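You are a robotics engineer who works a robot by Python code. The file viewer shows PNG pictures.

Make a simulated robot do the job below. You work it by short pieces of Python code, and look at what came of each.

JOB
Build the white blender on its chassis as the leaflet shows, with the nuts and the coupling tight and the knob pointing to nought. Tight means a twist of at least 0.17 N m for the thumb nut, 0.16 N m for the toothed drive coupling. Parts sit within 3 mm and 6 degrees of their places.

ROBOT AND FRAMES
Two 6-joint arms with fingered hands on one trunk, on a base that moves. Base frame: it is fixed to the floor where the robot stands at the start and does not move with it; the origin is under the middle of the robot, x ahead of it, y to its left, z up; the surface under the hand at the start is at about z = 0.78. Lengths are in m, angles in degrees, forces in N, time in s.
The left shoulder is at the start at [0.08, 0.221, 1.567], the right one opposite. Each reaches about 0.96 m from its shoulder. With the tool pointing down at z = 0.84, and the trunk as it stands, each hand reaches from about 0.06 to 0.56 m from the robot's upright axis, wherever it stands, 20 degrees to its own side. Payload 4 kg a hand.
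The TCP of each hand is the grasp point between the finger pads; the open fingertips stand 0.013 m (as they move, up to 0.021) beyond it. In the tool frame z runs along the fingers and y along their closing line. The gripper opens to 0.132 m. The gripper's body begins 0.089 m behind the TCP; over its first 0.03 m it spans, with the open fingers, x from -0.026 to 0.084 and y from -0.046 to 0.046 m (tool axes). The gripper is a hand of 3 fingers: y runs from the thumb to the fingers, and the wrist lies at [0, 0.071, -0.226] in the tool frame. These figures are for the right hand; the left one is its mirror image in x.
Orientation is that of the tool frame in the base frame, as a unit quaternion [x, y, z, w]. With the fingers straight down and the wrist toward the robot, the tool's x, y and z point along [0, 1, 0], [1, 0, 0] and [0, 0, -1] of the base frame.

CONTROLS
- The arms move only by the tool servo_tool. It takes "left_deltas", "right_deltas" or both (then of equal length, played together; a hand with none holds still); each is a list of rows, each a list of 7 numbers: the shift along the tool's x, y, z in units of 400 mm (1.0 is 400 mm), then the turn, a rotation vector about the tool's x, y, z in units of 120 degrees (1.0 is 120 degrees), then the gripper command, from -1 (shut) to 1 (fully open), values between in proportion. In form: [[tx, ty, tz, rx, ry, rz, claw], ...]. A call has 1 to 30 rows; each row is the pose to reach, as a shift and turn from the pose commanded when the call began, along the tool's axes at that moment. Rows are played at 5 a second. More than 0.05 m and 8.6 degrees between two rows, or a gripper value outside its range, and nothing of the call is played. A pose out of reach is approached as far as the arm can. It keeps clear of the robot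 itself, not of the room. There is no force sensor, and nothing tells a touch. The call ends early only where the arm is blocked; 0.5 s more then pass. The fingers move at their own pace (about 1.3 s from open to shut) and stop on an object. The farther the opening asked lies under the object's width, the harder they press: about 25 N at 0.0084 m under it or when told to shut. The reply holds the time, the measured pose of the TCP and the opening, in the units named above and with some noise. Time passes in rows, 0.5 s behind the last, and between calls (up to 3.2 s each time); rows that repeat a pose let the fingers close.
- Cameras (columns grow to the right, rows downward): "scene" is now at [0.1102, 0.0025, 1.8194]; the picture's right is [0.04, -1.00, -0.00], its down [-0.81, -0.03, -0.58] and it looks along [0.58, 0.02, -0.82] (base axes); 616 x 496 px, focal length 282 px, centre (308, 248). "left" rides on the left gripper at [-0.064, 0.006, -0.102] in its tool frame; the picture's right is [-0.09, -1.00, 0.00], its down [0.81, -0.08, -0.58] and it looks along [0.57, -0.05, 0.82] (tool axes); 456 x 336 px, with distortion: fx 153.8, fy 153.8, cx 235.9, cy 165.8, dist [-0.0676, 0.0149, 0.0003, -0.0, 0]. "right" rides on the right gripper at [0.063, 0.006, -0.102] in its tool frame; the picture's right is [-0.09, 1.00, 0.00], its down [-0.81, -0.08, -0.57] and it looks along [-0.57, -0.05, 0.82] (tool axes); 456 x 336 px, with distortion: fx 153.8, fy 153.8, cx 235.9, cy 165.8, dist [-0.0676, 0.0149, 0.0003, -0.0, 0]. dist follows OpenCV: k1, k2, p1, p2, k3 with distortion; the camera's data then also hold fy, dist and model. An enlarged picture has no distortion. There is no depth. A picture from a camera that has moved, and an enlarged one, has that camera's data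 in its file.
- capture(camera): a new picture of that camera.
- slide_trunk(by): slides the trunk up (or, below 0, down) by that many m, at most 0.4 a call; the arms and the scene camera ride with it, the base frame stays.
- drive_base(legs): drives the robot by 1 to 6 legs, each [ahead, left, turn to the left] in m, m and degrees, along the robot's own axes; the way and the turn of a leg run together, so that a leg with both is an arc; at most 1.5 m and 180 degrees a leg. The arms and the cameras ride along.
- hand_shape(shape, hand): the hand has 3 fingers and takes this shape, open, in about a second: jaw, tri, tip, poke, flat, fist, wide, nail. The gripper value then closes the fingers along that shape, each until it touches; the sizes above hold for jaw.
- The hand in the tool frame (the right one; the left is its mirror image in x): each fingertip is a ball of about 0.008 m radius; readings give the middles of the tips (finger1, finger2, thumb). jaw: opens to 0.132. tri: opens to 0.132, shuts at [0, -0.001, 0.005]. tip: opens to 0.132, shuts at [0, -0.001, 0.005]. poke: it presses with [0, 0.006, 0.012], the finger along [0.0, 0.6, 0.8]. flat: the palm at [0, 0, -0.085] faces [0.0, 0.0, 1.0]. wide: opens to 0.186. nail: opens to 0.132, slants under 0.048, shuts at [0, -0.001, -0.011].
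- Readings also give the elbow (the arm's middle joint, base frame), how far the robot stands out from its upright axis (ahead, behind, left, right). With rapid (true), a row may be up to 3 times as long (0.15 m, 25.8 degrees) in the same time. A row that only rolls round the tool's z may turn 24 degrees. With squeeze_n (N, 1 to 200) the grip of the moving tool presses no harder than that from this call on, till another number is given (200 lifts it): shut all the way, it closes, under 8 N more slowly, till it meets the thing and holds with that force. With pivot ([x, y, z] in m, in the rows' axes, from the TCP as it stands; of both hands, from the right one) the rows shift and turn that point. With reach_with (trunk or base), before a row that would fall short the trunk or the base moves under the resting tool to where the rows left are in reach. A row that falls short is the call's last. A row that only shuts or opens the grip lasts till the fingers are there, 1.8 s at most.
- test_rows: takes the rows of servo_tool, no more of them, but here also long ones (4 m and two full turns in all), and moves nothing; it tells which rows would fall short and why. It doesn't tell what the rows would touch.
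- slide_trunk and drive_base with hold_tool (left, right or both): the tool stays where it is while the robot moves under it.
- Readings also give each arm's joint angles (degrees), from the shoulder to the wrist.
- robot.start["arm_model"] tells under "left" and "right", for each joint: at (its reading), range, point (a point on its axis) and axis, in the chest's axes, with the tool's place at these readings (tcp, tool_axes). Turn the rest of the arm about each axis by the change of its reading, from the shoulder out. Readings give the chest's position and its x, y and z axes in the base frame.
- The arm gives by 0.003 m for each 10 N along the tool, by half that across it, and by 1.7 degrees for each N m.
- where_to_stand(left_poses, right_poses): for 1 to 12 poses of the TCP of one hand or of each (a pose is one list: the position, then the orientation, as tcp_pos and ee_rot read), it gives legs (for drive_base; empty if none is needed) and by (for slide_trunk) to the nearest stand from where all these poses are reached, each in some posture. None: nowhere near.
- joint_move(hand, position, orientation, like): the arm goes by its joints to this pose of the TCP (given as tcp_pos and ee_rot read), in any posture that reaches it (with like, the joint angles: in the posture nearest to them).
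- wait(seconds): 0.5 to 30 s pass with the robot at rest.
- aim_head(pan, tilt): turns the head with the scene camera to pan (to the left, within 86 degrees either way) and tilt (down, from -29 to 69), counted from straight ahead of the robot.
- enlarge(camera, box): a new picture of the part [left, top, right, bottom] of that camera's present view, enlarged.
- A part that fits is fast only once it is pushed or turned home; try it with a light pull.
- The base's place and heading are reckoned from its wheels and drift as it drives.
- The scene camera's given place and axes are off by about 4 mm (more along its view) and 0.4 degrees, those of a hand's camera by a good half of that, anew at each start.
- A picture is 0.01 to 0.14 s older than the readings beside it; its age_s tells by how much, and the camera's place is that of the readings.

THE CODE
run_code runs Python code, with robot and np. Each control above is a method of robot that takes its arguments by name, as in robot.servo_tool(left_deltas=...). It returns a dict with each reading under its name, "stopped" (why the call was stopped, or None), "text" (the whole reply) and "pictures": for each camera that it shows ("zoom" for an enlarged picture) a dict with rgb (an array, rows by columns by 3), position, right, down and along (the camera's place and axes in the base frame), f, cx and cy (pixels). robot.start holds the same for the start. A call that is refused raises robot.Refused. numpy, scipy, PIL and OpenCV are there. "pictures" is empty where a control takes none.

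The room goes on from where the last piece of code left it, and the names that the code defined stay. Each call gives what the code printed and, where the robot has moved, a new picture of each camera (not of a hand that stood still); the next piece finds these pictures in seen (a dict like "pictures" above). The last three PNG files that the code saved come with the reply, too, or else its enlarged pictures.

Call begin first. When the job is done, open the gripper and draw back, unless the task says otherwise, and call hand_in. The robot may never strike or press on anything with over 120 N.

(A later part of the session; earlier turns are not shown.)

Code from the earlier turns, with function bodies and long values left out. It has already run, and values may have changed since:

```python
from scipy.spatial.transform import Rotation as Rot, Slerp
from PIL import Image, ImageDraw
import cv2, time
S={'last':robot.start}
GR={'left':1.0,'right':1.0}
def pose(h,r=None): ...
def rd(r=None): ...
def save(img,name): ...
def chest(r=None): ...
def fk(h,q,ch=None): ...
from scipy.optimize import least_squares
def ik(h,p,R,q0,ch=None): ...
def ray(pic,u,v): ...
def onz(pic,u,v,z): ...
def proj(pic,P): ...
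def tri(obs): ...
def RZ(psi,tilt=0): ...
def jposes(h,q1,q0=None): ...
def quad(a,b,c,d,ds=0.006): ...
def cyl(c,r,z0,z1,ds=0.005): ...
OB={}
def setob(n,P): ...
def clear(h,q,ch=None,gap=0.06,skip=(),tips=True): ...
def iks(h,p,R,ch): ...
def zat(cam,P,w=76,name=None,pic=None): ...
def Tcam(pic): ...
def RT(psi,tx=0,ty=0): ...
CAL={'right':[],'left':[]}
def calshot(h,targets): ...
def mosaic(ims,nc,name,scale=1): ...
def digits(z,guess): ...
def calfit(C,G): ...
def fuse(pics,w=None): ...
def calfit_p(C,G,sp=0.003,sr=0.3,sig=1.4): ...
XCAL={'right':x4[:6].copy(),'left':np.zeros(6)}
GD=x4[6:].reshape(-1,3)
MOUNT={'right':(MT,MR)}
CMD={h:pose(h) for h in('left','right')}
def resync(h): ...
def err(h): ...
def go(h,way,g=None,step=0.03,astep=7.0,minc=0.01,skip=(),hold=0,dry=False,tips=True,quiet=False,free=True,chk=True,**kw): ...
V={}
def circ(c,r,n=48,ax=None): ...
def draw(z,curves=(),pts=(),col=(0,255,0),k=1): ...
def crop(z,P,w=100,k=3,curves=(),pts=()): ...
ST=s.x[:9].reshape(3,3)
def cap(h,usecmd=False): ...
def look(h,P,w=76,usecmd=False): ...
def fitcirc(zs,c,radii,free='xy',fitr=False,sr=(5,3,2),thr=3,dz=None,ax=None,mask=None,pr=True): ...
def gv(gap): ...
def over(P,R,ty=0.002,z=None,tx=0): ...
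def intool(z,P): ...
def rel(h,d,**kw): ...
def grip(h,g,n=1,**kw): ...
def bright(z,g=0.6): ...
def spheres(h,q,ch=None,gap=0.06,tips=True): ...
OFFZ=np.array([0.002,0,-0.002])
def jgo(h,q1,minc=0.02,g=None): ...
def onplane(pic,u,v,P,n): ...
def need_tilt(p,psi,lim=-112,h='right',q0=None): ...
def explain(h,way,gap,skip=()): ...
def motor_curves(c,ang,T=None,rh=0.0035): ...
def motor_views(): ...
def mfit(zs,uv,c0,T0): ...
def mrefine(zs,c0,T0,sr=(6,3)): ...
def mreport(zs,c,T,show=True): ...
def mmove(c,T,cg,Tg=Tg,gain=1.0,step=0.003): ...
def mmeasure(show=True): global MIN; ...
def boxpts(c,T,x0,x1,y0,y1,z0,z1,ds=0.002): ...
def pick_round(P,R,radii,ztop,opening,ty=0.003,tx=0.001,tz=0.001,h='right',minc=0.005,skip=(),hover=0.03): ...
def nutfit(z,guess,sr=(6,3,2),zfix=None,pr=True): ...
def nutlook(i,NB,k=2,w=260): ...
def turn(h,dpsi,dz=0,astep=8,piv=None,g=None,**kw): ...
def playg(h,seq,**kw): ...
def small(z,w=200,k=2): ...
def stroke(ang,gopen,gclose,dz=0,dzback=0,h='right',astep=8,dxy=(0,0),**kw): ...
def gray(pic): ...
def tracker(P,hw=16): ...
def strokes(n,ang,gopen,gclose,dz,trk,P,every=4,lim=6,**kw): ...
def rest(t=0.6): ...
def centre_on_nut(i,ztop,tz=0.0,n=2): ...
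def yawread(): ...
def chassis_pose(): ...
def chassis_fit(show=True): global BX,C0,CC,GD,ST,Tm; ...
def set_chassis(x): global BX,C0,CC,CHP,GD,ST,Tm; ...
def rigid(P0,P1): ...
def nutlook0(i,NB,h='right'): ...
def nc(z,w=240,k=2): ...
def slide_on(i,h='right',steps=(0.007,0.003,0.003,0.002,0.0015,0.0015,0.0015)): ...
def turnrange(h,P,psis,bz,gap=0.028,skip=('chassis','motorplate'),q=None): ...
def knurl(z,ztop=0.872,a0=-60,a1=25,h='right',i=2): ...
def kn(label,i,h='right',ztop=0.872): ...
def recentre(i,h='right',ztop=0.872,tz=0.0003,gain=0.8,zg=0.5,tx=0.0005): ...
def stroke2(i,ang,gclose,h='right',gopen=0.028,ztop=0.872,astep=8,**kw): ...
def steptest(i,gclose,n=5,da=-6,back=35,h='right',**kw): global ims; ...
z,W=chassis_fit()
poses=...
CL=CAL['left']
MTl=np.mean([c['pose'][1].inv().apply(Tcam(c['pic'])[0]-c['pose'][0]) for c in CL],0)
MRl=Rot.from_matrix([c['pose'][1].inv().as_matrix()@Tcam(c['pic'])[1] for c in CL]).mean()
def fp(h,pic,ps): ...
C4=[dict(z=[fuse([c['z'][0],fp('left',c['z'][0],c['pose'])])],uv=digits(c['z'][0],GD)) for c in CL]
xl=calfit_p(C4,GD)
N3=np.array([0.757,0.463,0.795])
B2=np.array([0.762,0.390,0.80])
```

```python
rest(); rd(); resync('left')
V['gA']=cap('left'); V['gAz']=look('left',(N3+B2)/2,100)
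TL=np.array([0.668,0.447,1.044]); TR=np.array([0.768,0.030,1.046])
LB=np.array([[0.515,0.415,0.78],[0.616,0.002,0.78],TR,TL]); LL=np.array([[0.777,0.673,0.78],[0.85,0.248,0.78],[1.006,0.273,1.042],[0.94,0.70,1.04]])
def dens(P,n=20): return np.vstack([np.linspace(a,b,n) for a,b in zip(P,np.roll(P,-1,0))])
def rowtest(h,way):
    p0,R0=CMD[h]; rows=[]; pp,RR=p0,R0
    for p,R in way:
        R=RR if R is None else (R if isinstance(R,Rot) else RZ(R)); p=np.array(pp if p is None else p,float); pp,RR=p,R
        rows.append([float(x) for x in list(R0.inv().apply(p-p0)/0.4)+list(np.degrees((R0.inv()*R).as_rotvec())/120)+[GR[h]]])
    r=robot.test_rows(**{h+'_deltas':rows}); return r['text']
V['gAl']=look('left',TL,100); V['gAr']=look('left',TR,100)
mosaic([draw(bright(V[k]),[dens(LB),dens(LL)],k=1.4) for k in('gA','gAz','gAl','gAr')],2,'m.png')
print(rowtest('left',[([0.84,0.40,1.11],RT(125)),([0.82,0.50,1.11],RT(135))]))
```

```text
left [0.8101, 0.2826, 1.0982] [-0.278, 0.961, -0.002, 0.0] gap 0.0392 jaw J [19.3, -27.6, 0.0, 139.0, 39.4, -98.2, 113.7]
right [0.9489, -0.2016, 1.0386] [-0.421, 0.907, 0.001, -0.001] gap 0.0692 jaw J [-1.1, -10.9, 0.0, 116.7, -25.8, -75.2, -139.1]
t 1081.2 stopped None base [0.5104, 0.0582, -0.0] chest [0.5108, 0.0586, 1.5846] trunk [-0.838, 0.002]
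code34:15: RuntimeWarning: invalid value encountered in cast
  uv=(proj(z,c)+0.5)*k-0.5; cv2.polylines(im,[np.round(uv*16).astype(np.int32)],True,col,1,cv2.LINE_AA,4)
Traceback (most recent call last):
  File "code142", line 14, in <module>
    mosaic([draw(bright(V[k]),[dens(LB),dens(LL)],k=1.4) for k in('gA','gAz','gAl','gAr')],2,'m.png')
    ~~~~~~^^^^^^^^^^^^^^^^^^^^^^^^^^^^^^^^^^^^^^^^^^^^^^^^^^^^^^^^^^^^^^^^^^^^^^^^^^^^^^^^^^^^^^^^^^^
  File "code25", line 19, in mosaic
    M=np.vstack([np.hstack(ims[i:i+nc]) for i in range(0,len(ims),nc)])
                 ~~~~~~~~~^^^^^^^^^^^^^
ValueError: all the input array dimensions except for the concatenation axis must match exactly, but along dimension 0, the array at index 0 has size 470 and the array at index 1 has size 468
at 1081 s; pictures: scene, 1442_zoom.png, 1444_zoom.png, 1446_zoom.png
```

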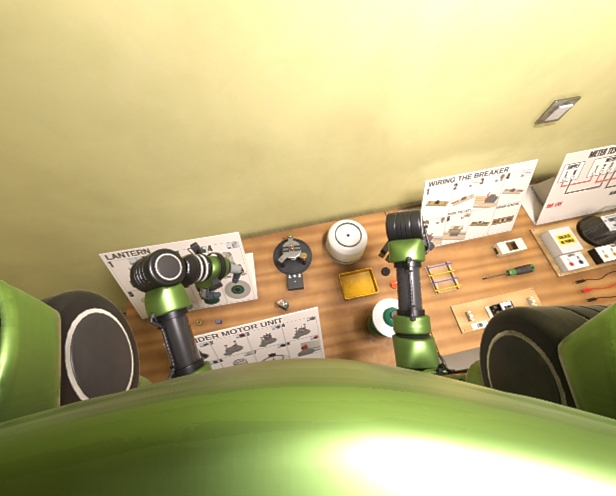

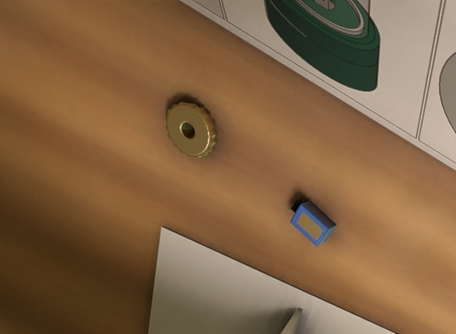

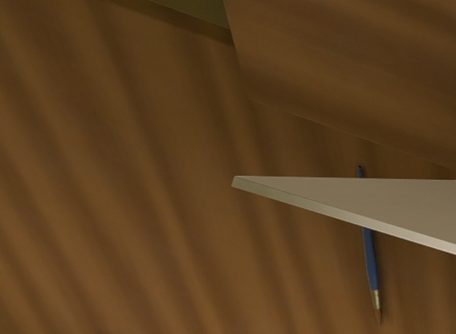

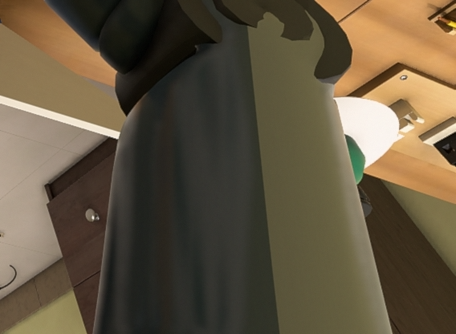

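```python
def mosaic(ims,nc,name,scale=1):
    ims=[np.asarray(i) for i in ims]; H=max(i.shape[0] for i in ims); W=max(i.shape[1] for i in ims)
    ims=[np.pad(i,((0,H-i.shape[0]),(0,W-i.shape[1]),(0,0))) for i in ims]
    while len(ims)%nc: ims.append(ims[0]*0)
    M=np.vstack([np.hstack(ims[i:i+nc]) for i in range(0,len(ims),nc)])
    if scale!=1: M=cv2.resize(M,None,fx=scale,fy=scale,interpolation=cv2.INTER_AREA if scale<1 else cv2.INTER_CUBIC)
    save(M,name)
way=[([0.85,0.38,1.11],RT(130)),([0.82,0.52,1.11],RT(150))]
print(rowtest('left',way))
go('left',way)
V['gB']=cap('left'); V['gBz']=look('left',(N3+B2)/2,100); V['gBl']=look('left',TL,100); V['gBr']=look('left',TR,100)
mosaic([bright(V[k])['rgb'] for k in('gBz','gBl','gBr')],3,'m.png')
```

```text
left hand would fall short: row 1, 2 (row 1: the arm would meet the robot's body; short by 0.104 m and 7.0 degrees; another posture of the arm reaches the last pose; with reach_with the robot looks for a place from which the rows are in reach)
left fingertips at the last pose, as now bent (base frame): [[0.801, 0.544, 1.106], [0.789, 0.523, 1.106], [0.845, 0.505, 1.107]]
check ((0.096, 'leafB', 'hand1'), 0.0, 5, array([  59.,   -5.,    0.,  123.,   43., -110.,  110.]))
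STOP None ["left hand out of reach, approached as far as the arm can: row 1 (row 1: the arm would meet the robot's body; short by 0.025 m and 2.0 degrees)"]
Traceback (most recent call last):
  File "code143", line 11, in <module>
    go('left',way)
    ~~^^^^^^^^^^^^
  File "code33", line 46, in go
    r=play(h,ps,g,hold,**kw); r=rest(0.5)
  File "code33", line 25, in play
    print('STOP',r['stopped'],[l for l in r['text'].split('\n') if 'reach' in l]); resync(h); raise Exception('stopped')
                                                                                              ^^^^^^^^^^^^^^^^^^^^^^^^^^
Exception: stopped
at 1082 s; pictures: scene
```

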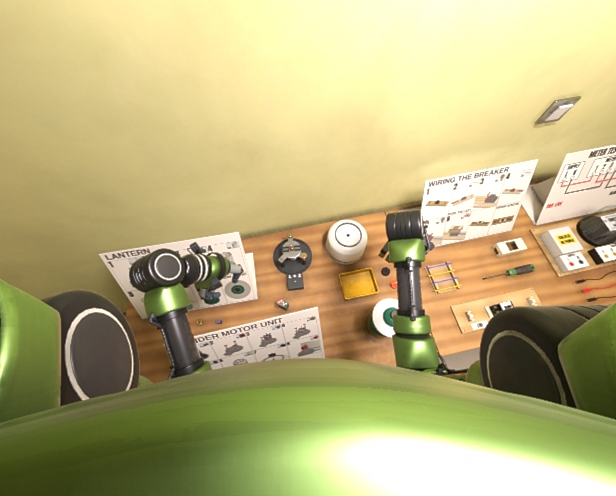

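```python
_go=go
def go(h,way,**kw):
    if kw.get('chk',True) and not kw.get('dry'):
        t=rowtest(h,way)
        if 'fall short' in t and 'no row' not in t: print(t); raise Exception('row test')
    return _go(h,way,**kw)
resync('left')
way=[([0.93,0.29,1.11],RT(120)),([0.91,0.45,1.11],RT(135)),([0.86,0.56,1.11],RT(150))]
print(rowtest('left',way))
go('left',way)
V['gB']=cap('left'); V['gBz']=look('left',(N3+B2)/2,100); V['gBl']=look('left',TL,100); V['gBr']=look('left',TR,100)
mosaic([bright(V[k])['rgb'] for k in('gBz','gBl','gBr')],3,'m.png')
```

```text
every row is in reach
left fingertips at the last pose, as now bent (base frame): [[0.842, 0.583, 1.107], [0.83, 0.562, 1.107], [0.885, 0.544, 1.108]]
check ((0.075, 'leafL', 'hand0'), 0.0, 5, array([  56.,    3.,    0.,  115.,   43., -109.,  111.]))
err [ 0.  -0.1 -0.8] [0.34 0.33 0.  ] gap 0.0392
at 1086 s; pictures: scene, left, m.png
```

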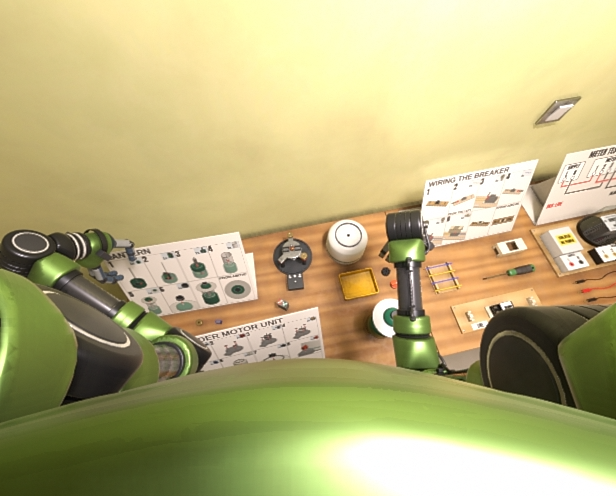

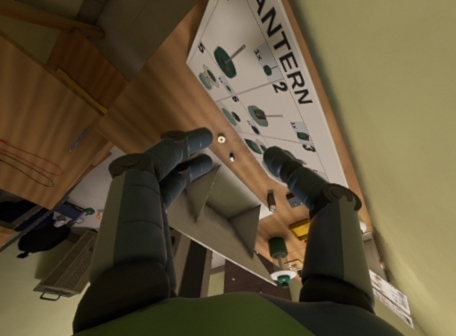

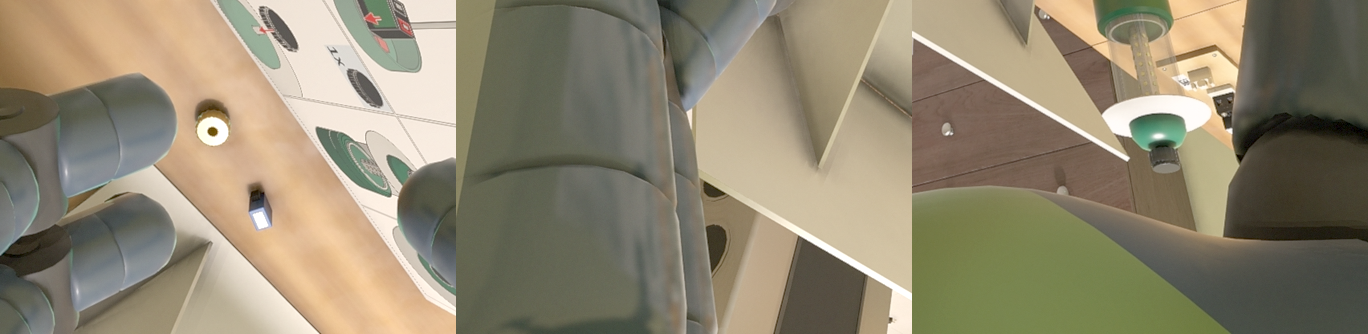

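```python
print('nut3',tri([(V['gAz'],188,130),(V['gBz'],213,131)]),'brush2',tri([(V['gAz'],311,227),(V['gBz'],260,217)]))
obs=[(V['gAl'],233,182),(V['gAl'],455,248),(V['gAr'],0,103),(V['gAr'],118,135),(V['gBl'],243,172),(V['gBl'],455,287),(V['gBr'],0,37),(V['gBr'],216,159)]
def f(x):
    a,b=x[:3],x[3:]; out=[]
    for pic,u,v in obs:
        o,d=ray(pic,u,v); n=np.cross(d,b-a); out.append((a-o)@n/np.linalg.norm(n))
    for (pic,u,v),P in((obs[0],a),(obs[-1],b)):
        o,d=ray(pic,u,v); out+=list(np.cross(d,P-o))
    return np.r_[out,(a[2]-b[2])]*1000
o=least_squares(f,np.r_[TL,TR]); print(o.x,o.fun.round(1)); TL,TR=o.x[:3],o.x[3:]
print('lantern leaf bottom',[onz(V['gAz'],*a,0.783) for a in((180,0),(455,170))],[onz(V['gBz'],*a,0.783) for a in((205,0),(425,300))])
print('blender base edge',onz(V['gAz'],161,228,0.785),onz(V['gAz'],400,333,0.785))
```

```text
nut3 (array([0.7617, 0.4545, 0.7949]), [0.1, 0.1]) brush2 (array([0.7625, 0.3826, 0.7988]), [0.2, 0.2])
[0.6615 0.4464 1.0418 0.7607 0.0237 1.0419] [-0.2  0.3 -0.9  0.7 -0.5  3.  -2.  -0.1 -0.1 -0.2 -0.1  0.1 -0.   0.1 -0. ]
lantern leaf bottom [array([0.8061, 0.4813, 0.783 ]), array([0.8323, 0.3352, 0.783 ])] [array([0.794 , 0.5296, 0.783 ]), array([0.8462, 0.2471, 0.783 ])]
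blender base edge [0.7053 0.4524 0.785 ] [0.741  0.3127 0.785 ]
at 1086 s; pictures: none, as the robot has not moved
```

```python
N3=np.array([0.7617,0.4545,0.795]); B2=np.array([0.7625,0.3826,0.799])
setob('leafB',quad([0.515,0.415,0.78],[0.616,0.002,0.78],TR+[0.002,0,0.002],TL+[0.002,0,0.002],0.005))
setob('leafL',quad([0.768,0.672,0.781],[0.847,0.247,0.781],[1.004,0.275,1.042],[0.927,0.70,1.04],0.005))
def clear_by(h,q,ch=None,gap=0.04,names=None):
    L=spheres(h,q,ch,gap); C=np.array([l[0] for l in L]); rad=np.array([l[1] for l in L]); out={}
    for n in names:
        d=OB[n].query(C)[0]-rad; i=d.argmin(); out[n]=(int(d[i]*1000),L[i][2])
    return out
c_,A=chest()
for bx,by in((0.512,0.06),(0.44,0.06),(0.47,0.11)):
  ch=(np.array([bx,by,1.584]),A)
  for n,P in(('nut3',N3),('brush2',B2)):
    out=[]
    for psi in(-15,10,35,60,85):
        R=RZ(psi); q,e=iks('left',over(P,R,0.002,z=0.7945),R,ch)
        out.append((psi,None if e>0.5 else (int(q[1]),int(q[5]),list(clear_by('left',q,ch,0.036,('leafB','leafL')).values()))))
    print(bx,by,n,out)
```

```text
0.512 0.06 nut3 [(-15, (-6, -92, [(7, 'fore'), (6, 'hand7')])), (10, (-3, -99, [(9, 'fore'), (6, 'hand7')])), (35, (-1, -102, [(9, 'fore'), (5, 'hand8')])), (60, (-2, -102, [(8, 'fore'), (11, 'hand2')])), (85, (-3, -98, [(3, 'fore'), (17, 'hand2')]))]
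0.512 0.06 brush2 [(-15, (-10, -97, [(1, 'fore'), (16, 'hand7')])), (10, (-8, -102, [(4, 'fore'), (17, 'hand7')])), (35, (-8, -103, [(4, 'fore'), (16, 'hand8')])), (60, (-9, -100, [(0, 'fore'), (21, 'hand5')])), (85, (-11, -94, [(-10, 'fore'), (29, 'hand2')]))]
0.44 0.06 nut3 [(-15, (4, -93, [(10, 'fore'), (6, 'hand7')])), (10, (6, -99, [(13, 'fore'), (6, 'hand7')])), (35, (7, -101, [(14, 'fore'), (5, 'hand8')])), (60, (6, -99, [(11, 'fore'), (11, 'hand2')])), (85, (4, -94, [(0, 'fore'), (17, 'hand2')]))]
0.44 0.06 brush2 [(-15, (0, -98, [(1, 'fore'), (16, 'hand7')])), (10, (1, -102, [(5, 'fore'), (17, 'hand7')])), (35, (1, -102, [(4, 'fore'), (16, 'hand8')])), (60, (0, -98, [(-3, 'fore'), (21, 'hand5')])), (85, (-3, -90, [(-14, 'fore'), (29, 'hand2')]))]
0.47 0.11 nut3 [(-15, (-3, -97, [(7, 'fore'), (6, 'hand7')])), (10, (-1, -101, [(7, 'fore'), (6, 'hand7')])), (35, (-1, -103, [(8, 'fore'), (5, 'hand8')])), (60, (-2, -100, [(5, 'fore'), (11, 'hand2')])), (85, (-5, -93, [(-4, 'fore'), (17, 'hand2')]))]
0.47 0.11 brush2 [(-15, (-6, -100, [(0, 'fore'), (16, 'hand7')])), (10, (-5, -103, [(3, 'fore'), (17, 'hand7')])), (35, (-5, -101, [(1, 'fore'), (16, 'hand8')])), (60, (-7, -96, [(-5, 'fore'), (21, 'hand5')])), (85, (-11, -88, [(-15, 'fore'), (29, 'hand2')]))]
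at 1086 s; pictures: none, as the robot has not moved
```

```python
Ro=RT(165,0,-35); cam=np.array([0.835,-0.27,1.12]); po=cam-Ro.apply(MOUNT['right'][0]); print(po,Ro.apply([-0.57,-0.05,0.82]))
go('right',[(po,Ro)],g=1.0)
z=look('right',[0.68,0.38,1.06],100); save(draw(bright(z),[np.array([TL,TR])]),'a.png')
def need_tilt(h,p,psi,q0,lim=-112):
    for tx in range(0,-51,-2):
        q,e=ik(h,np.array(p,float)-OFFZ,RT(psi,tx),q0)
        if e<0.3 and q[5]>lim: return tx,q.round(),clear_by(h,q,None,0.036,('leafB','leafL'))
    return None
for p in([0.84,0.52,1.10],[0.82,0.50,1.03],[0.80,0.48,0.97],[0.78,0.465,0.91],[0.765,0.457,0.86],[0.761,0.454,0.83]):
    print(p,need_tilt('left',p,60,[45,0,0,100,10,-100,15]))
```

```text
[ 0.8697 -0.1644  1.0724] [ 0.2909  0.8924 -0.3448]
right hand would fall short: row 1 (row 1: joint 6 at its end (1 is at the shoulder); short by 0.024 m and 12.0 degrees; the last pose is in reach with the trunk moved by -0.1 m; with reach_with the robot looks for a place from which the rows are in reach)
right fingertips at the last pose, as now bent (base frame): [[0.828, -0.16, 1.06], [0.832, -0.141, 1.074], [0.914, -0.174, 1.068]]
Traceback (most recent call last):
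  File "code147", line 3, in <module>
    go('right',[(po,Ro)],g=1.0)
    ~~^^^^^^^^^^^^^^^^^^^^^^^^^
  File "code144", line 6, in go
    if 'fall short' in t and 'no row' not in t: print(t); raise Exception('row test')
                                                          ^^^^^^^^^^^^^^^^^^^^^^^^^^^
Exception: row test
at 1086 s; pictures: scene
```

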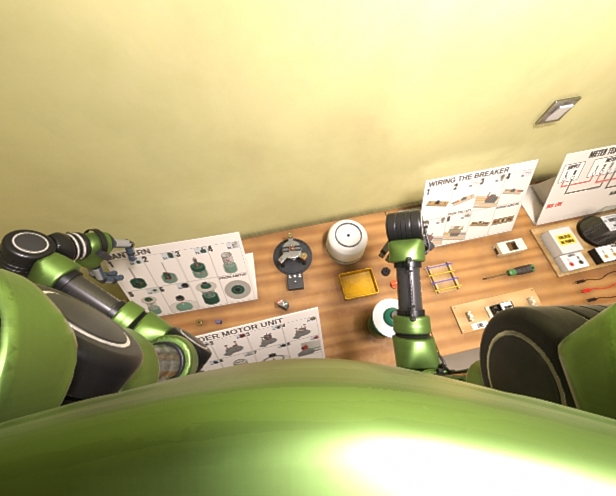

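```python
def campic(h,p,R):
    d=dict(f=153.8,fy=153.8,cx=235.9,cy=165.8,dist=np.array([-0.0676,0.0149,0.0003,0,0])); return fp(h,d,(np.array(p),R))
res=[]; q0=S['last']['right_joint angles']
for psi in(110,125,140,150):
  for tx in(0,-15,-30,15):
    for ty in(-35,-45,-55,-65):
        Ro=RT(psi,tx,ty); po=np.array([0.84,-0.24,1.11])-Ro.apply(MOUNT['right'][0]); u,v=proj(campic('right',po,Ro),[0.68,0.38,1.06])[0]
        if not(130<u<340 and 30<v<235 and (v<120 or 190<u<280)): continue
        q,e=ik('right',po,Ro,q0)
        if e<0.3 and abs(q[6])<168 and q[5]>-112: res.append((psi,tx,ty,int(u),int(v),q.round(),clear('right',q,None,0.13)))
for t in res: print(t)
def need_tilt(h,p,psi,q0,lim=-112):
    for tx in range(0,-51,-2):
        q,e=ik(h,np.array(p,float)-OFFZ,RT(psi,tx),q0)
        if e<0.3 and q[5]>lim: return tx,q.round(),clear_by(h,q,None,0.036,('leafB','leafL'))
    return None
for p in([0.84,0.52,1.10],[0.82,0.50,1.03],[0.80,0.48,0.97],[0.78,0.465,0.91],[0.765,0.457,0.86],[0.761,0.454,0.83]):
    print(p,need_tilt('left',p,60,[45,0,0,100,10,-100,15]))
```

```text
[0.84, 0.52, 1.1] (-42, array([  37.,  -17.,    0.,  131.,   -1., -112.,   22.]), {'leafB': (140, 'fore'), 'leafL': (109, 'hand2')})
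[0.82, 0.5, 1.03] (-32, array([  40.,  -18.,    0.,  122.,    3., -111.,   21.]), {'leafB': (100, 'hand15'), 'leafL': (88, 'hand2')})
[0.8, 0.48, 0.97] (-24, array([  42.,  -18.,    0.,  113.,    5., -110.,   20.]), {'leafB': (63, 'hand15'), 'leafL': (74, 'hand2')})
[0.78, 0.465, 0.91] (-14, array([  45.,  -15.,    0.,  100.,    7., -111.,   16.]), {'leafB': (47, 'hand15'), 'leafL': (59, 'hand2')})
[0.765, 0.457, 0.86] (-4, array([  48.,   -9.,    0.,   86.,    8., -112.,   13.]), {'leafB': (38, 'fore'), 'leafL': (44, 'hand2')})
[0.761, 0.454, 0.83] (0, array([  49.,   -5.,    0.,   76.,    8., -110.,   12.]), {'leafB': (22, 'fore'), 'leafL': (31, 'hand2')})
at 1086 s; pictures: none, as the robot has not moved
```

```python
rng=np.random.default_rng(0); res=[]; ed=(TR-TL)/np.linalg.norm(TR-TL); tgt=np.array([0.675,0.40,1.05])
for k in range(12000):
    q=np.array([rng.uniform(-5,45),rng.uniform(-15,35),0,rng.uniform(80,135),rng.uniform(-120,60),rng.uniform(-110,-20),rng.uniform(-168,-60)])
    p,R,P=fk('right',q); cam=p+R.apply(MOUNT['right'][0]); off=np.linalg.norm(np.cross(cam-TR,ed))
    if off>0.13 or p[2]<1.03: continue
    pic=campic('right',p,R)
    if (tgt-cam)@pic['along']<0.3: continue
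    u,v=proj(pic,tgt)[0]
    if not(100<u<370 and 25<v<235 and (v<115 or 195<u<275)): continue
    c=clear('right',q,None,0.13)
    if c[0]>0.04: res.append((round(off,3),q.round(),cam.round(2),int(u),int(v),c))
res.sort(key=lambda t:t[0])
for t in res[:8]: print(t)
```

```text
(np.float64(0.008), array([  20.,  -14.,    0.,  101.,   47.,  -98., -146.]), array([ 0.8 , -0.17,  1.05]), 251, 99, (0.056, 'lantern', 'hand16'))
(np.float64(0.016), array([  34.,    0.,    0.,   86.,   38., -108., -137.]), array([ 0.84, -0.27,  1.06]), 262, 57, (0.089, 'lantern', 'hand3'))
(np.float64(0.017), array([  27.,   -9.,    0.,   96.,   52., -104., -146.]), array([ 0.82, -0.2 ,  1.06]), 234, 80, (0.07, 'lantern', 'hand16'))
(np.float64(0.019), array([  25.,   -8.,    0.,   90.,   54., -110., -133.]), array([ 0.8 , -0.18,  1.06]), 206, 69, (0.059, 'lantern', 'hand16'))
(np.float64(0.023), array([  13.,   -8.,    0.,   88.,   54., -104., -155.]), array([ 0.81, -0.14,  1.02]), 213, 125, (0.048, 'lantern', 'hand16'))
(np.float64(0.023), array([  15.,  -14.,    0.,   90.,   52.,  -99., -117.]), array([ 0.77, -0.11,  1.04]), 218, 54, (0.047, 'lantern', 'hand15'))
(np.float64(0.024), array([  12.,   -6.,    0.,   83.,   54., -103., -141.]), array([ 0.81, -0.13,  1.02]), 215, 101, (0.052, 'lantern', 'hand16'))
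(np.float64(0.026), array([  15.,   -4.,    0.,   84.,   44., -103., -130.]), array([ 0.83, -0.15,  1.04]), 242, 81, (0.062, 'lantern', 'hand16'))
at 1086 s; pictures: none, as the robot has not moved
```

```python
def clear(h,q,ch=None,gap=0.06,skip=(),tips=True):
    L=spheres(h,q,ch,gap,tips); C=np.array([l[0] for l in L]); rad=np.array([l[1] for l in L]); best=(9,)
    for n,T in OB.items():
        if n in skip: continue
        d=T.query(C)[0]-rad; i=d.argmin()
        if d[i]<best[0]: best=(round(float(d[i]),3),n,L[i][2])
    return best
jgo('right',[27,-9,0,96,52,-104,-146],g=1.0)
R=RZ(60)
way=[([0.85,0.55,1.09],RT(120,-12)),([0.84,0.52,1.06],RT(90,-32)),([0.82,0.50,1.01],RT(65,-31)),([0.80,0.48,0.96],RT(60,-24)),([0.78,0.465,0.91],RT(60,-16)),([0.765,0.457,0.86],RT(60,-6))]
explain('left',way,0.038); print(rowtest('left',way))
```

```text
check ((0.068, 'lantern', 'hand16'), 0.0, 6, array([  27.,   -9.,    0.,   96.,   52., -104., -146.]))
[0.85 0.55 1.09] (0.085, 'leafL', 'hand0') 19.8 [  49.   -1.    0.  116.   29. -115.   86.]
[0.84 0.52 1.06] (0.086, 'leafL', 'hand0') 19.0 [  36.  -10.    0.  120.    7. -115.   57.]
[0.82 0.5  1.01] (0.081, 'leafL', 'hand2') 0.0 [  39.  -18.    0.  118.    4. -109.   27.]
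[0.8  0.48 0.96] (0.059, 'leafB', 'hand15') 0.0 [  42.  -18.    0.  111.    5. -108.   19.]
[0.78  0.465 0.91 ] (0.043, 'leafB', 'hand15') 0.0 [  45.  -16.    0.  102.    6. -109.   16.]
[0.765 0.457 0.86 ] (0.04, 'leafB', 'fore') 0.0 [  48.  -11.    0.   88.    7. -110.   13.]
left hand would fall short: row 1, 2 (row 1: joint 5 at its end (1 is at the shoulder); short by 0.011 m and 16.0 degrees; another posture of the arm reaches the last pose; with reach_with the robot looks for a place from which the rows are in reach)
left fingertips at the last pose, as now bent (base frame): [[0.791, 0.475, 0.86], [0.77, 0.487, 0.859], [0.752, 0.431, 0.854]]
at 1091 s; pictures: scene, right
```

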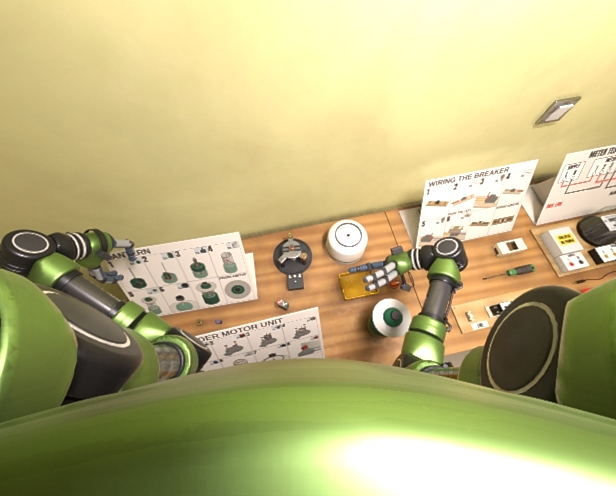

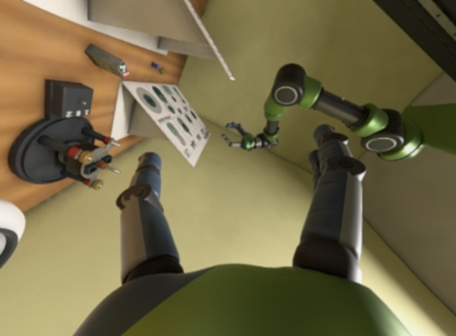

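```python
q1,e=ik('left',way[2][0]-OFFZ,way[2][1],[39,-18,0,118,4,-109,27]); ps=jposes('left',q1); print(rowtest('left',ps))
jgo('left',q1,minc=0.03)
go('left',way[3:]+[(over(N3,R,0.0022,z=0.835,tx=-0.0005),R)],step=0.015,astep=4,g=gv(0.036))
def witness(P=[0.69,0.40,1.05],w=76):
    z=zat('right',P,w); return bright(z)['rgb']
z=look('left',N3); mosaic([witness(),draw(bright(z),[circ(N3,0.0105)])],2,'m.png',1.4)
```

```text
every row is in reach
left fingertips at the last pose, as now bent (base frame): [[0.844, 0.518, 1.021], [0.823, 0.528, 1.021], [0.813, 0.478, 0.993]]
check ((0.079, 'leafL', 'hand0'), 0.0, 6, array([  39.,  -17.,    0.,  118.,    4., -109.,   27.]))
check ((0.024, 'leafB', 'fore'), 0.0, 5, array([  49.,   -6.,    0.,   77.,    8., -111.,   11.]))
err [-0.5 -1.6 -0.9] [ 0.   -0.   -0.27] gap 0.037
at 1099 s; pictures: scene, left, m.png
```

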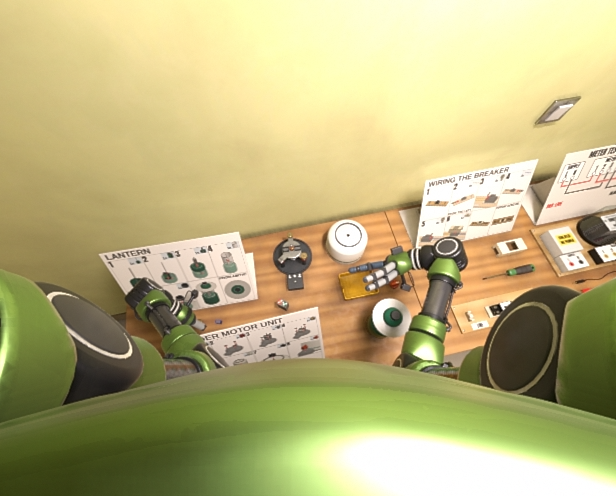

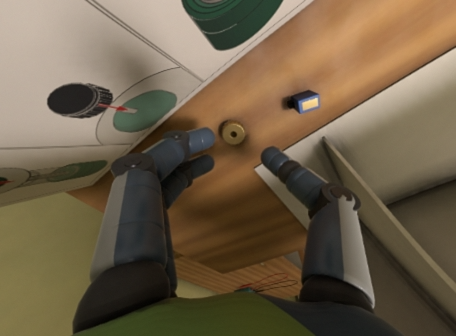

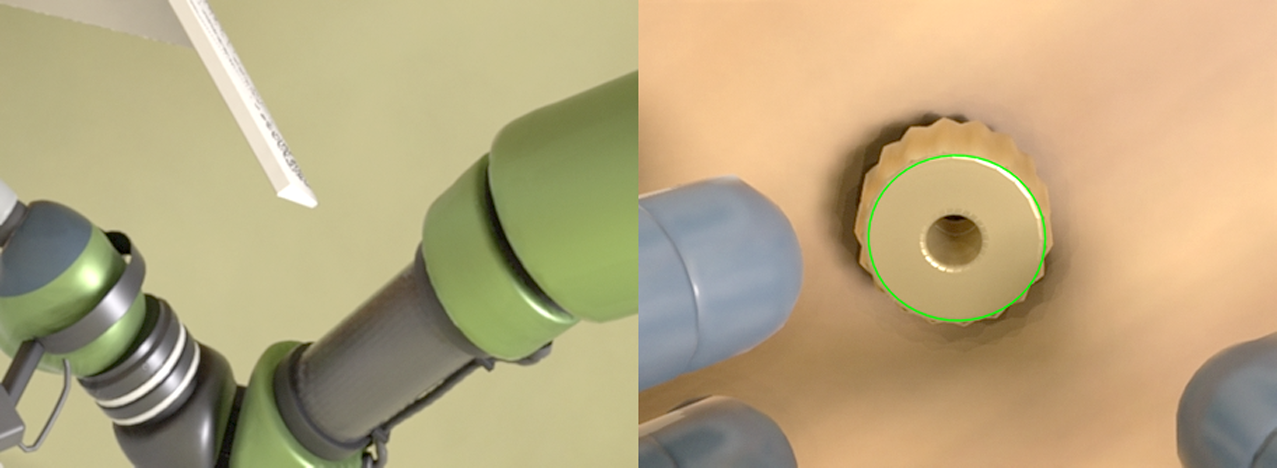

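```python
d=pick_round(N3,R,[0.0105,0.0035],0.795,0.036,ty=0.0022,tx=-0.0005,tz=-0.0006,minc=0.003,h='left',hover=0.025); print(d)
assert np.linalg.norm(d[:2])<0.003
rel('left',d*[0.8,0.8,1],step=0.004,free=False)
a=witness()
grip('left',gv(0.026),2,squeeze_n=10)
grip('left',gv(0.0150),4)
rel('left',[0,0,0.005],step=0.003); r=rest(1.5); print(r['left_fingertips'])
rel('left',[0,0,0.02],step=0.006)
z=look('left',CMD['left'][0]); p,Rt=z['tool']
c,_=fitcirc([bright(z)],p+Rt.apply([0,0.002,0.0]),[0.0106,0.0034],sr=(14,8,4,2)); print(intool(z,c)*1000)
mosaic([a,crop(bright(z),c-[0,0,0.004],220,2,[circ(c,0.0106),circ(c-[0,0,0.011],0.0118)])],2,'m.png')
```

```text
check ((0.018, 'leafB', 'fore'), 0.0, 4, array([  49.,   -5.,    0.,   73.,    8., -108.,   11.]))
err [0.3 0.7 0.8] [ 0.11 -0.03 -0.27] gap 0.037
c [0.762  0.4551 0.795 ] r [10.5  3.5] medres 1.07 n 121
[ 0.1222  2.0383 25.4919]
check ((0.011, 'leafB', 'fore'), 0.0, 2, array([  49.,   -3.,    0.,   68.,    7., -104.,   11.]))
err [ 1.5 -1.7  0.7] [ 0.11 -0.03 -0.27] gap 0.037
c [0.7619 0.4555 0.795 ] r [10.5  3.5] medres 0.83 n 113
[0.684  3.6604 8.1477]
[-0.0003  0.0019 -0.0087]
err [ 1.7 -0.6  0.5] [ 0.06 -0.13 -0.1 ] gap 0.037
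gap 0.0272 [[-0.0119, 0.0205, 0.0049], [0.0116, 0.0208, 0.005], [-0.0004, -0.0221, 0.0042]] 
gap 0.0193 [[-0.0121, 0.0169, 0.0053], [0.0122, 0.0146, 0.0048], [0.0001, -0.0156, 0.0025]] 
err [ 1.8 -0.7  1.2] [ 0.06 -0.13 -0.1 ] gap 0.0166
[[-0.0121, 0.0169, 0.0053], [0.0123, 0.0142, 0.0053], [-0.0002, -0.0159, 0.0028]]
err [-0.8 -0.9  0.2] [ 0.05 -0.11 -0.08] gap 0.017
c [0.7607 0.4557 0.8195] r [10.6  3.4] medres 0.78 n 101
[-0.678   2.1301  0.0011]
at 1110 s; pictures: scene, left, m.png
```

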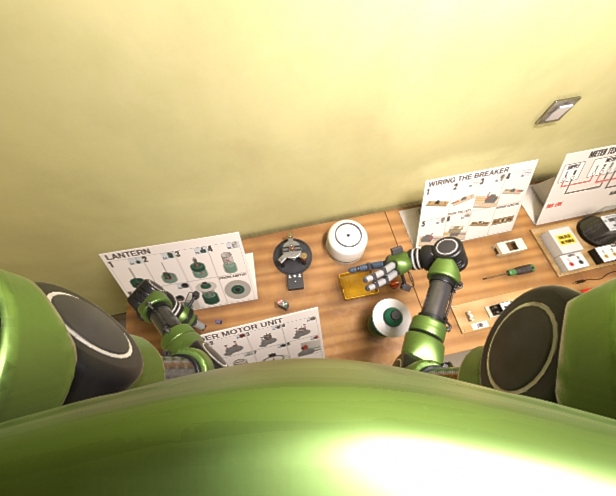

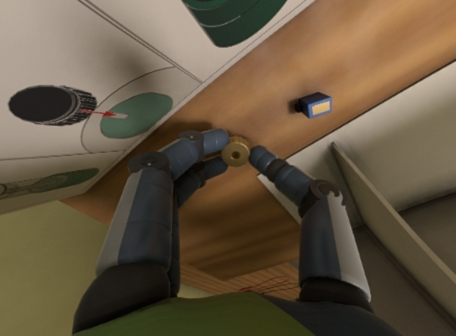

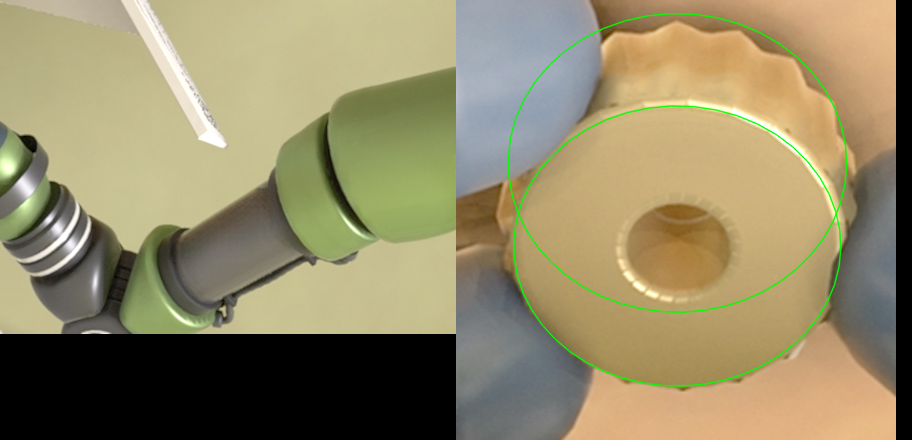

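```python
NB=np.array([0.0,0.0020,0.0137]); R=RZ(110); tgt=ST[1]+[0,0,0.027]-R.apply(NB)
way=[([0.775,0.44,0.855],RT(60,-6)),([0.805,0.33,0.885],RT(60,-8)),([0.85,0.21,0.90],RT(70,-2)),([0.92,0.17,0.92],RT(90)),(tgt+[0,0,0.004],R),(tgt,R)]
explain('left',way,0.02); print(rowtest('left',way))
turnrange('left',np.r_[ST[1][:2],0.872],range(130,29,-10),1.584,skip=('chassis','motorplate','nuts'),q=[-10,10,0,70,40,-70,110])
```

```text
[0.775 0.44  0.855] (0.024, 'leafB', 'fore') 0.0 [  44.  -11.    0.   86.    9. -108.   17.]
[0.805 0.33  0.885] (0.038, 'leafB', 'fore') 0.0 [  20.  -18.    0.   98.   21. -104.   41.]
[0.85 0.21 0.9 ] (0.04, 'leafL', 'hand2') 0.0 [ -2. -14.   0.  96.  36. -95.  71.]
[0.92 0.17 0.92] (0.032, 'leafL', 'hand8') 0.0 [ -7.  -7.   0.  93.  40. -83.  93.]
[0.978 0.159 0.921] (0.024, 'shaft', 'hand3') 0.0 [ -9.  -1.   0.  87.  37. -69. 110.]
[0.978 0.159 0.917] (0.022, 'shaft', 'hand3') 0.0 [ -9.  -1.   0.  86.  37. -68. 110.]
every row is in reach
left fingertips at the last pose, as now bent (base frame): [[0.985, 0.178, 0.913], [0.963, 0.169, 0.913], [0.985, 0.144, 0.915]]
1.584 130:-9shaft(79,-49) 120:-1shaft(78,-55) 110:8shaft(76,-62) 100:17shaft(74,-68) 90:17leafL(72,-75) 80:14leafL(69,-81) 70:11holde(67,-87) 60:7holde(64,-92) 50:3holde(61,-96) 40:-1holde(59,-100) 30:-4holde(57,-104)
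at 1110 s; pictures: scene
```

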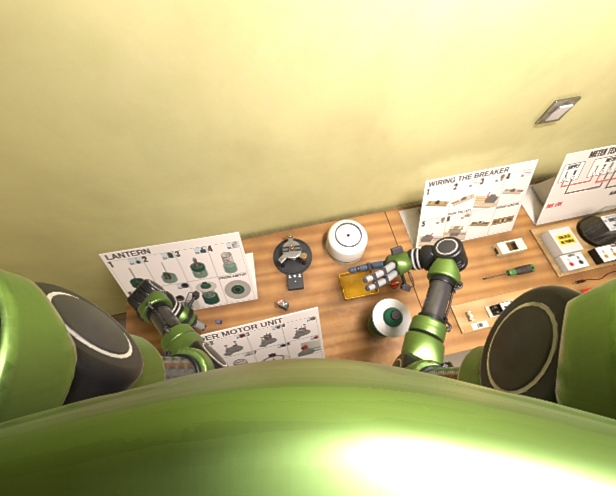

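```python
import inspect
print(pose('left'), pose('right'))
print(way, tgt, NB)
```

```text
(array([0.7593, 0.4533, 0.8199]), Rotation.from_matrix(array([[-0.8646,  0.5024,  0.0025],
                            [ 0.5024,  0.8646,  0.0014],
                            [-0.0014,  0.0025, -1.    ]]))) (array([ 0.8419, -0.0833,  1.079 ]), Rotation.from_matrix(array([[-0.7865, -0.5347, -0.3091],
                            [-0.2897, -0.1226,  0.9492],
                            [-0.5454,  0.8361, -0.0585]])))
[([0.775, 0.44, 0.855], Rotation.from_matrix(array([[-0.866 ,  0.4973,  0.0523],
                            [ 0.5   ,  0.8613,  0.0905],
                            [ 0.    ,  0.1045, -0.9945]]))), ([0.805, 0.33, 0.885], Rotation.from_matrix(array([[-0.866 ,  0.4951,  0.0696],
                            [ 0.5   ,  0.8576,  0.1205],
                            [ 0.    ,  0.1392, -0.9903]]))), ([0.85, 0.21, 0.9], Rotation.from_matrix(array([[-0.9397,  0.3418,  0.0119],
                            [ 0.342 ,  0.9391,  0.0328],
                            [-0.    ,  0.0349, -0.9994]]))), ([0.92, 0.17, 0.92], Rotation.from_matrix(array([[-1.,  0.,  0.],
                            [ 0.,  1.,  0.],
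                            [ 0.,  0., -1.]]))), (array([0.978 , 0.1587, 0.9207]), Rotation.from_matrix(array([[-0.9397, -0.342 ,  0.    ],
                            [-0.342 ,  0.9397,  0.    ],
                            [-0.    ,  0.    , -1.    ]]))), (array([0.978 , 0.1587, 0.9167]), Rotation.from_matrix(array([[-0.9397, -0.342 ,  0.    ],
                            [-0.342 ,  0.9397,  0.    ],
                            [-0.    ,  0.    , -1.    ]])))] [0.978  0.1587 0.9167] [0.     0.002  0.0137]
at 1110 s; pictures: none, as the robot has not moved
```

```python
go('left',way,step=0.02,astep=5); rest(0.6)
print(err('left'))
z=nutlook0(1,NB,h='left')
```

```text
check ((0.022, 'shaft', 'hand3'), 0.0, 5, array([ -9.,  -1.,   0.,  86.,  37., -68., 110.]))
err [ 2.4  0.9 -0.3] [ 0.02 -0.11 -0.08] gap 0.0167
(array([ 1.8,  0.7, -0.1]), array([ 0.02, -0.09, -0.06]))
model stud - held, tool [ 1.93  0.05 27.24] px/mm x [-1.2 11. ] y [-11.9  -1.1]
at 1117 s; pictures: scene, left, m.png
```

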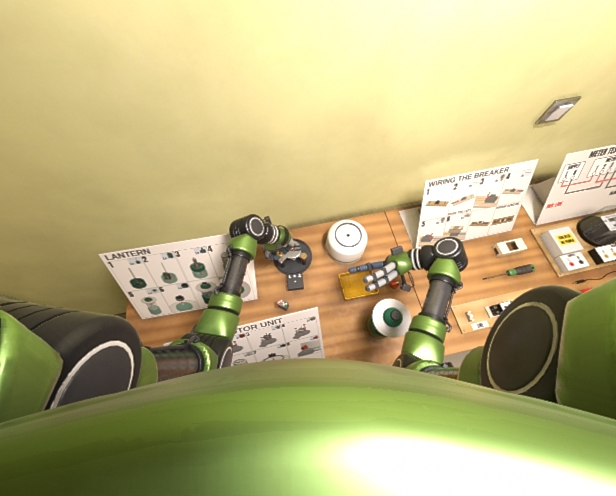

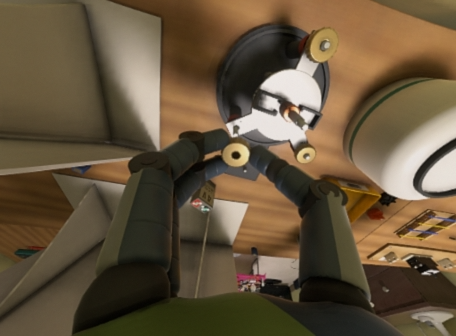

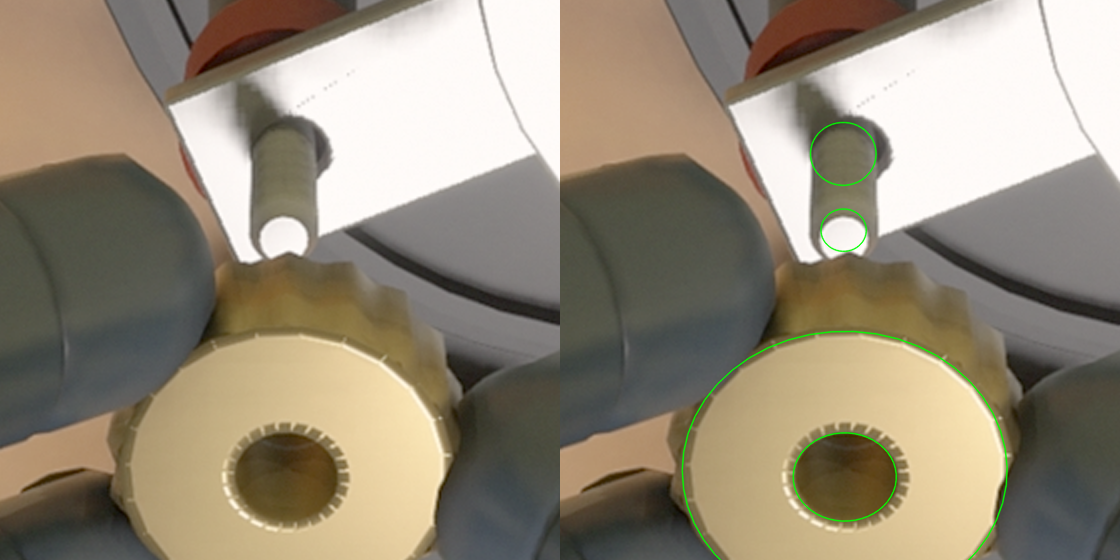

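```python
Rt=CMD['left'][1]
rel('left',Rt.apply([0.001,0,0])+[0,0,-0.012],step=0.004); rest(0.6)
z=nutlook0(1,NB,h='left'); a=np.array(Image.open('m.png'))
rel('left',[0,0,-0.011],step=0.003); rest(0.6)
z=nutlook0(1,NB,h='left'); b=np.array(Image.open('m.png'))
Image.fromarray(np.vstack([a,b])).save('m.png')
```

```text
err [-0.   0.4  2. ] [-0.    0.02  0.41] gap 0.0167
model stud - held, tool [-0.51 -0.58 16.18] px/mm x [-1.2 11.5] y [-12.6  -1.2]
err [ 1.2 -0.1  1.6] [ 0.02 -0.09  0.33] gap 0.0167
model stud - held, tool [0.8  0.52 5.35] px/mm x [-1.3 12. ] y [-13.5  -1.2]
at 1121 s; pictures: scene, left, m.png
```

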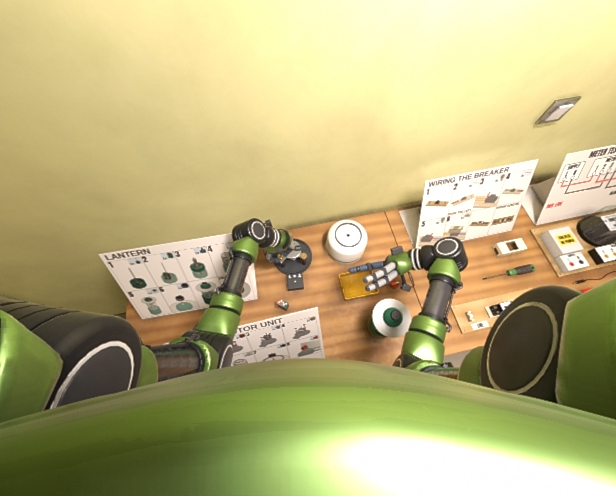

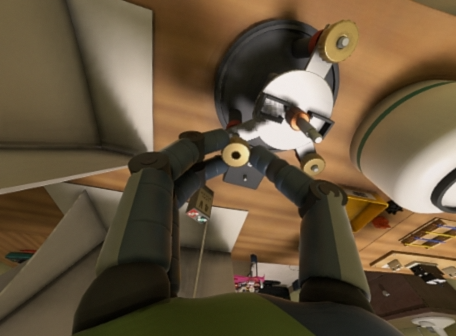

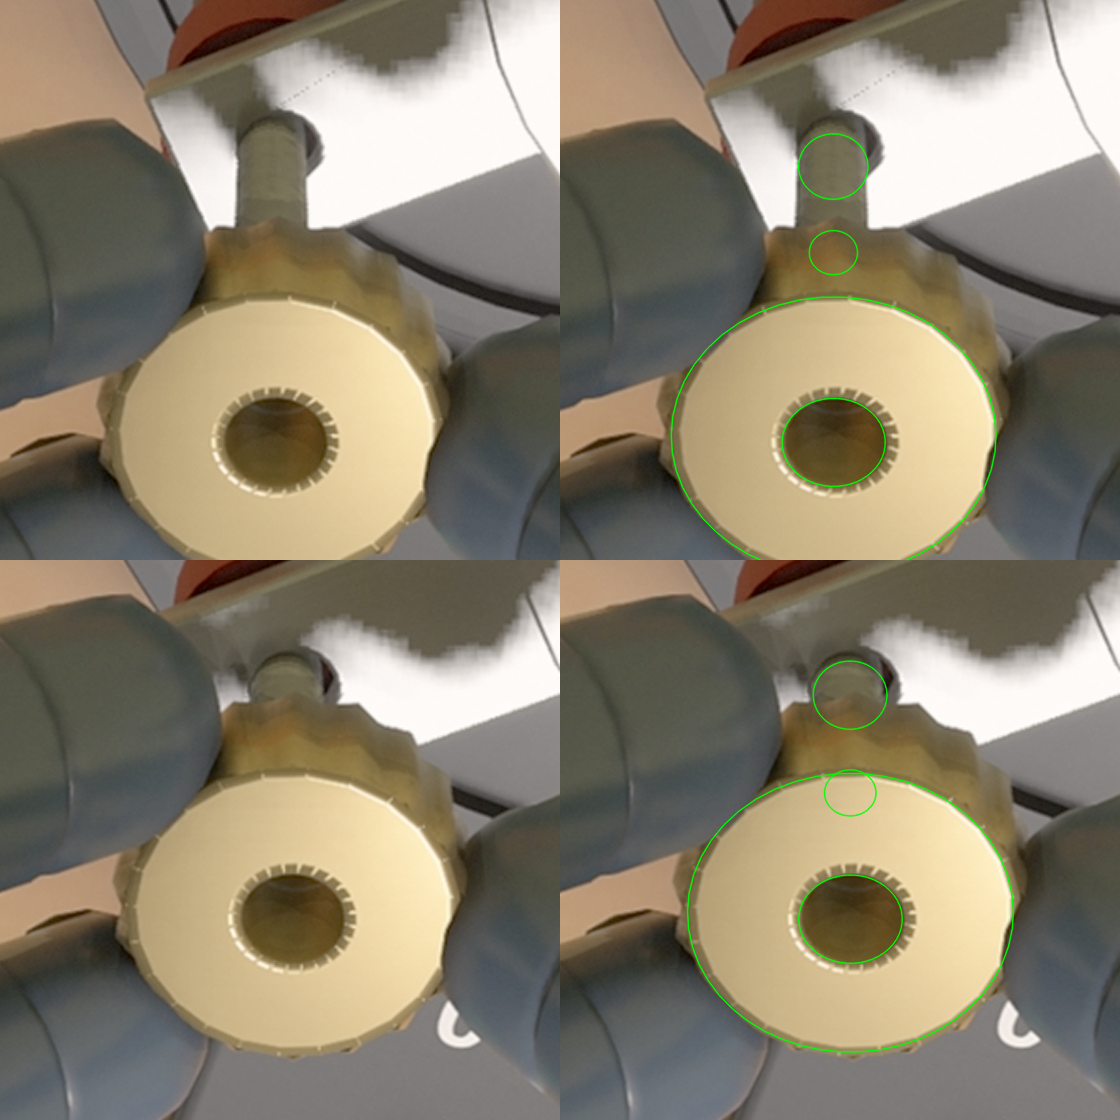

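```python
slide_on(1,h='left',steps=(0.006,0.003,0.003,0.002,0.002,0.0015,0.0015,0.0015))
```

```text
[0.9769 0.1589 0.888 ] [ 0.4 -0.5 -0.6]
[0.978  0.159  0.8851] [ 0.9 -0.8 -0.1]
[0.9785 0.1582 0.8822] [ 0.3 -1.1 -0.1]
[0.9777 0.1585 0.8806] [ 0.4 -0.5  0.2]
[0.9785 0.1585 0.8779] [ 1.2  0.1 -0.2]
[0.9771 0.1592 0.877 ] [-0.2  0.  -0. ]
[0.9775 0.1586 0.8763] [ 0.5 -0.3  1.6]
[0.9787 0.1589 0.8749] [ 0.5 -0.3  0.9]
at 1134 s; pictures: scene, left, m.png
```

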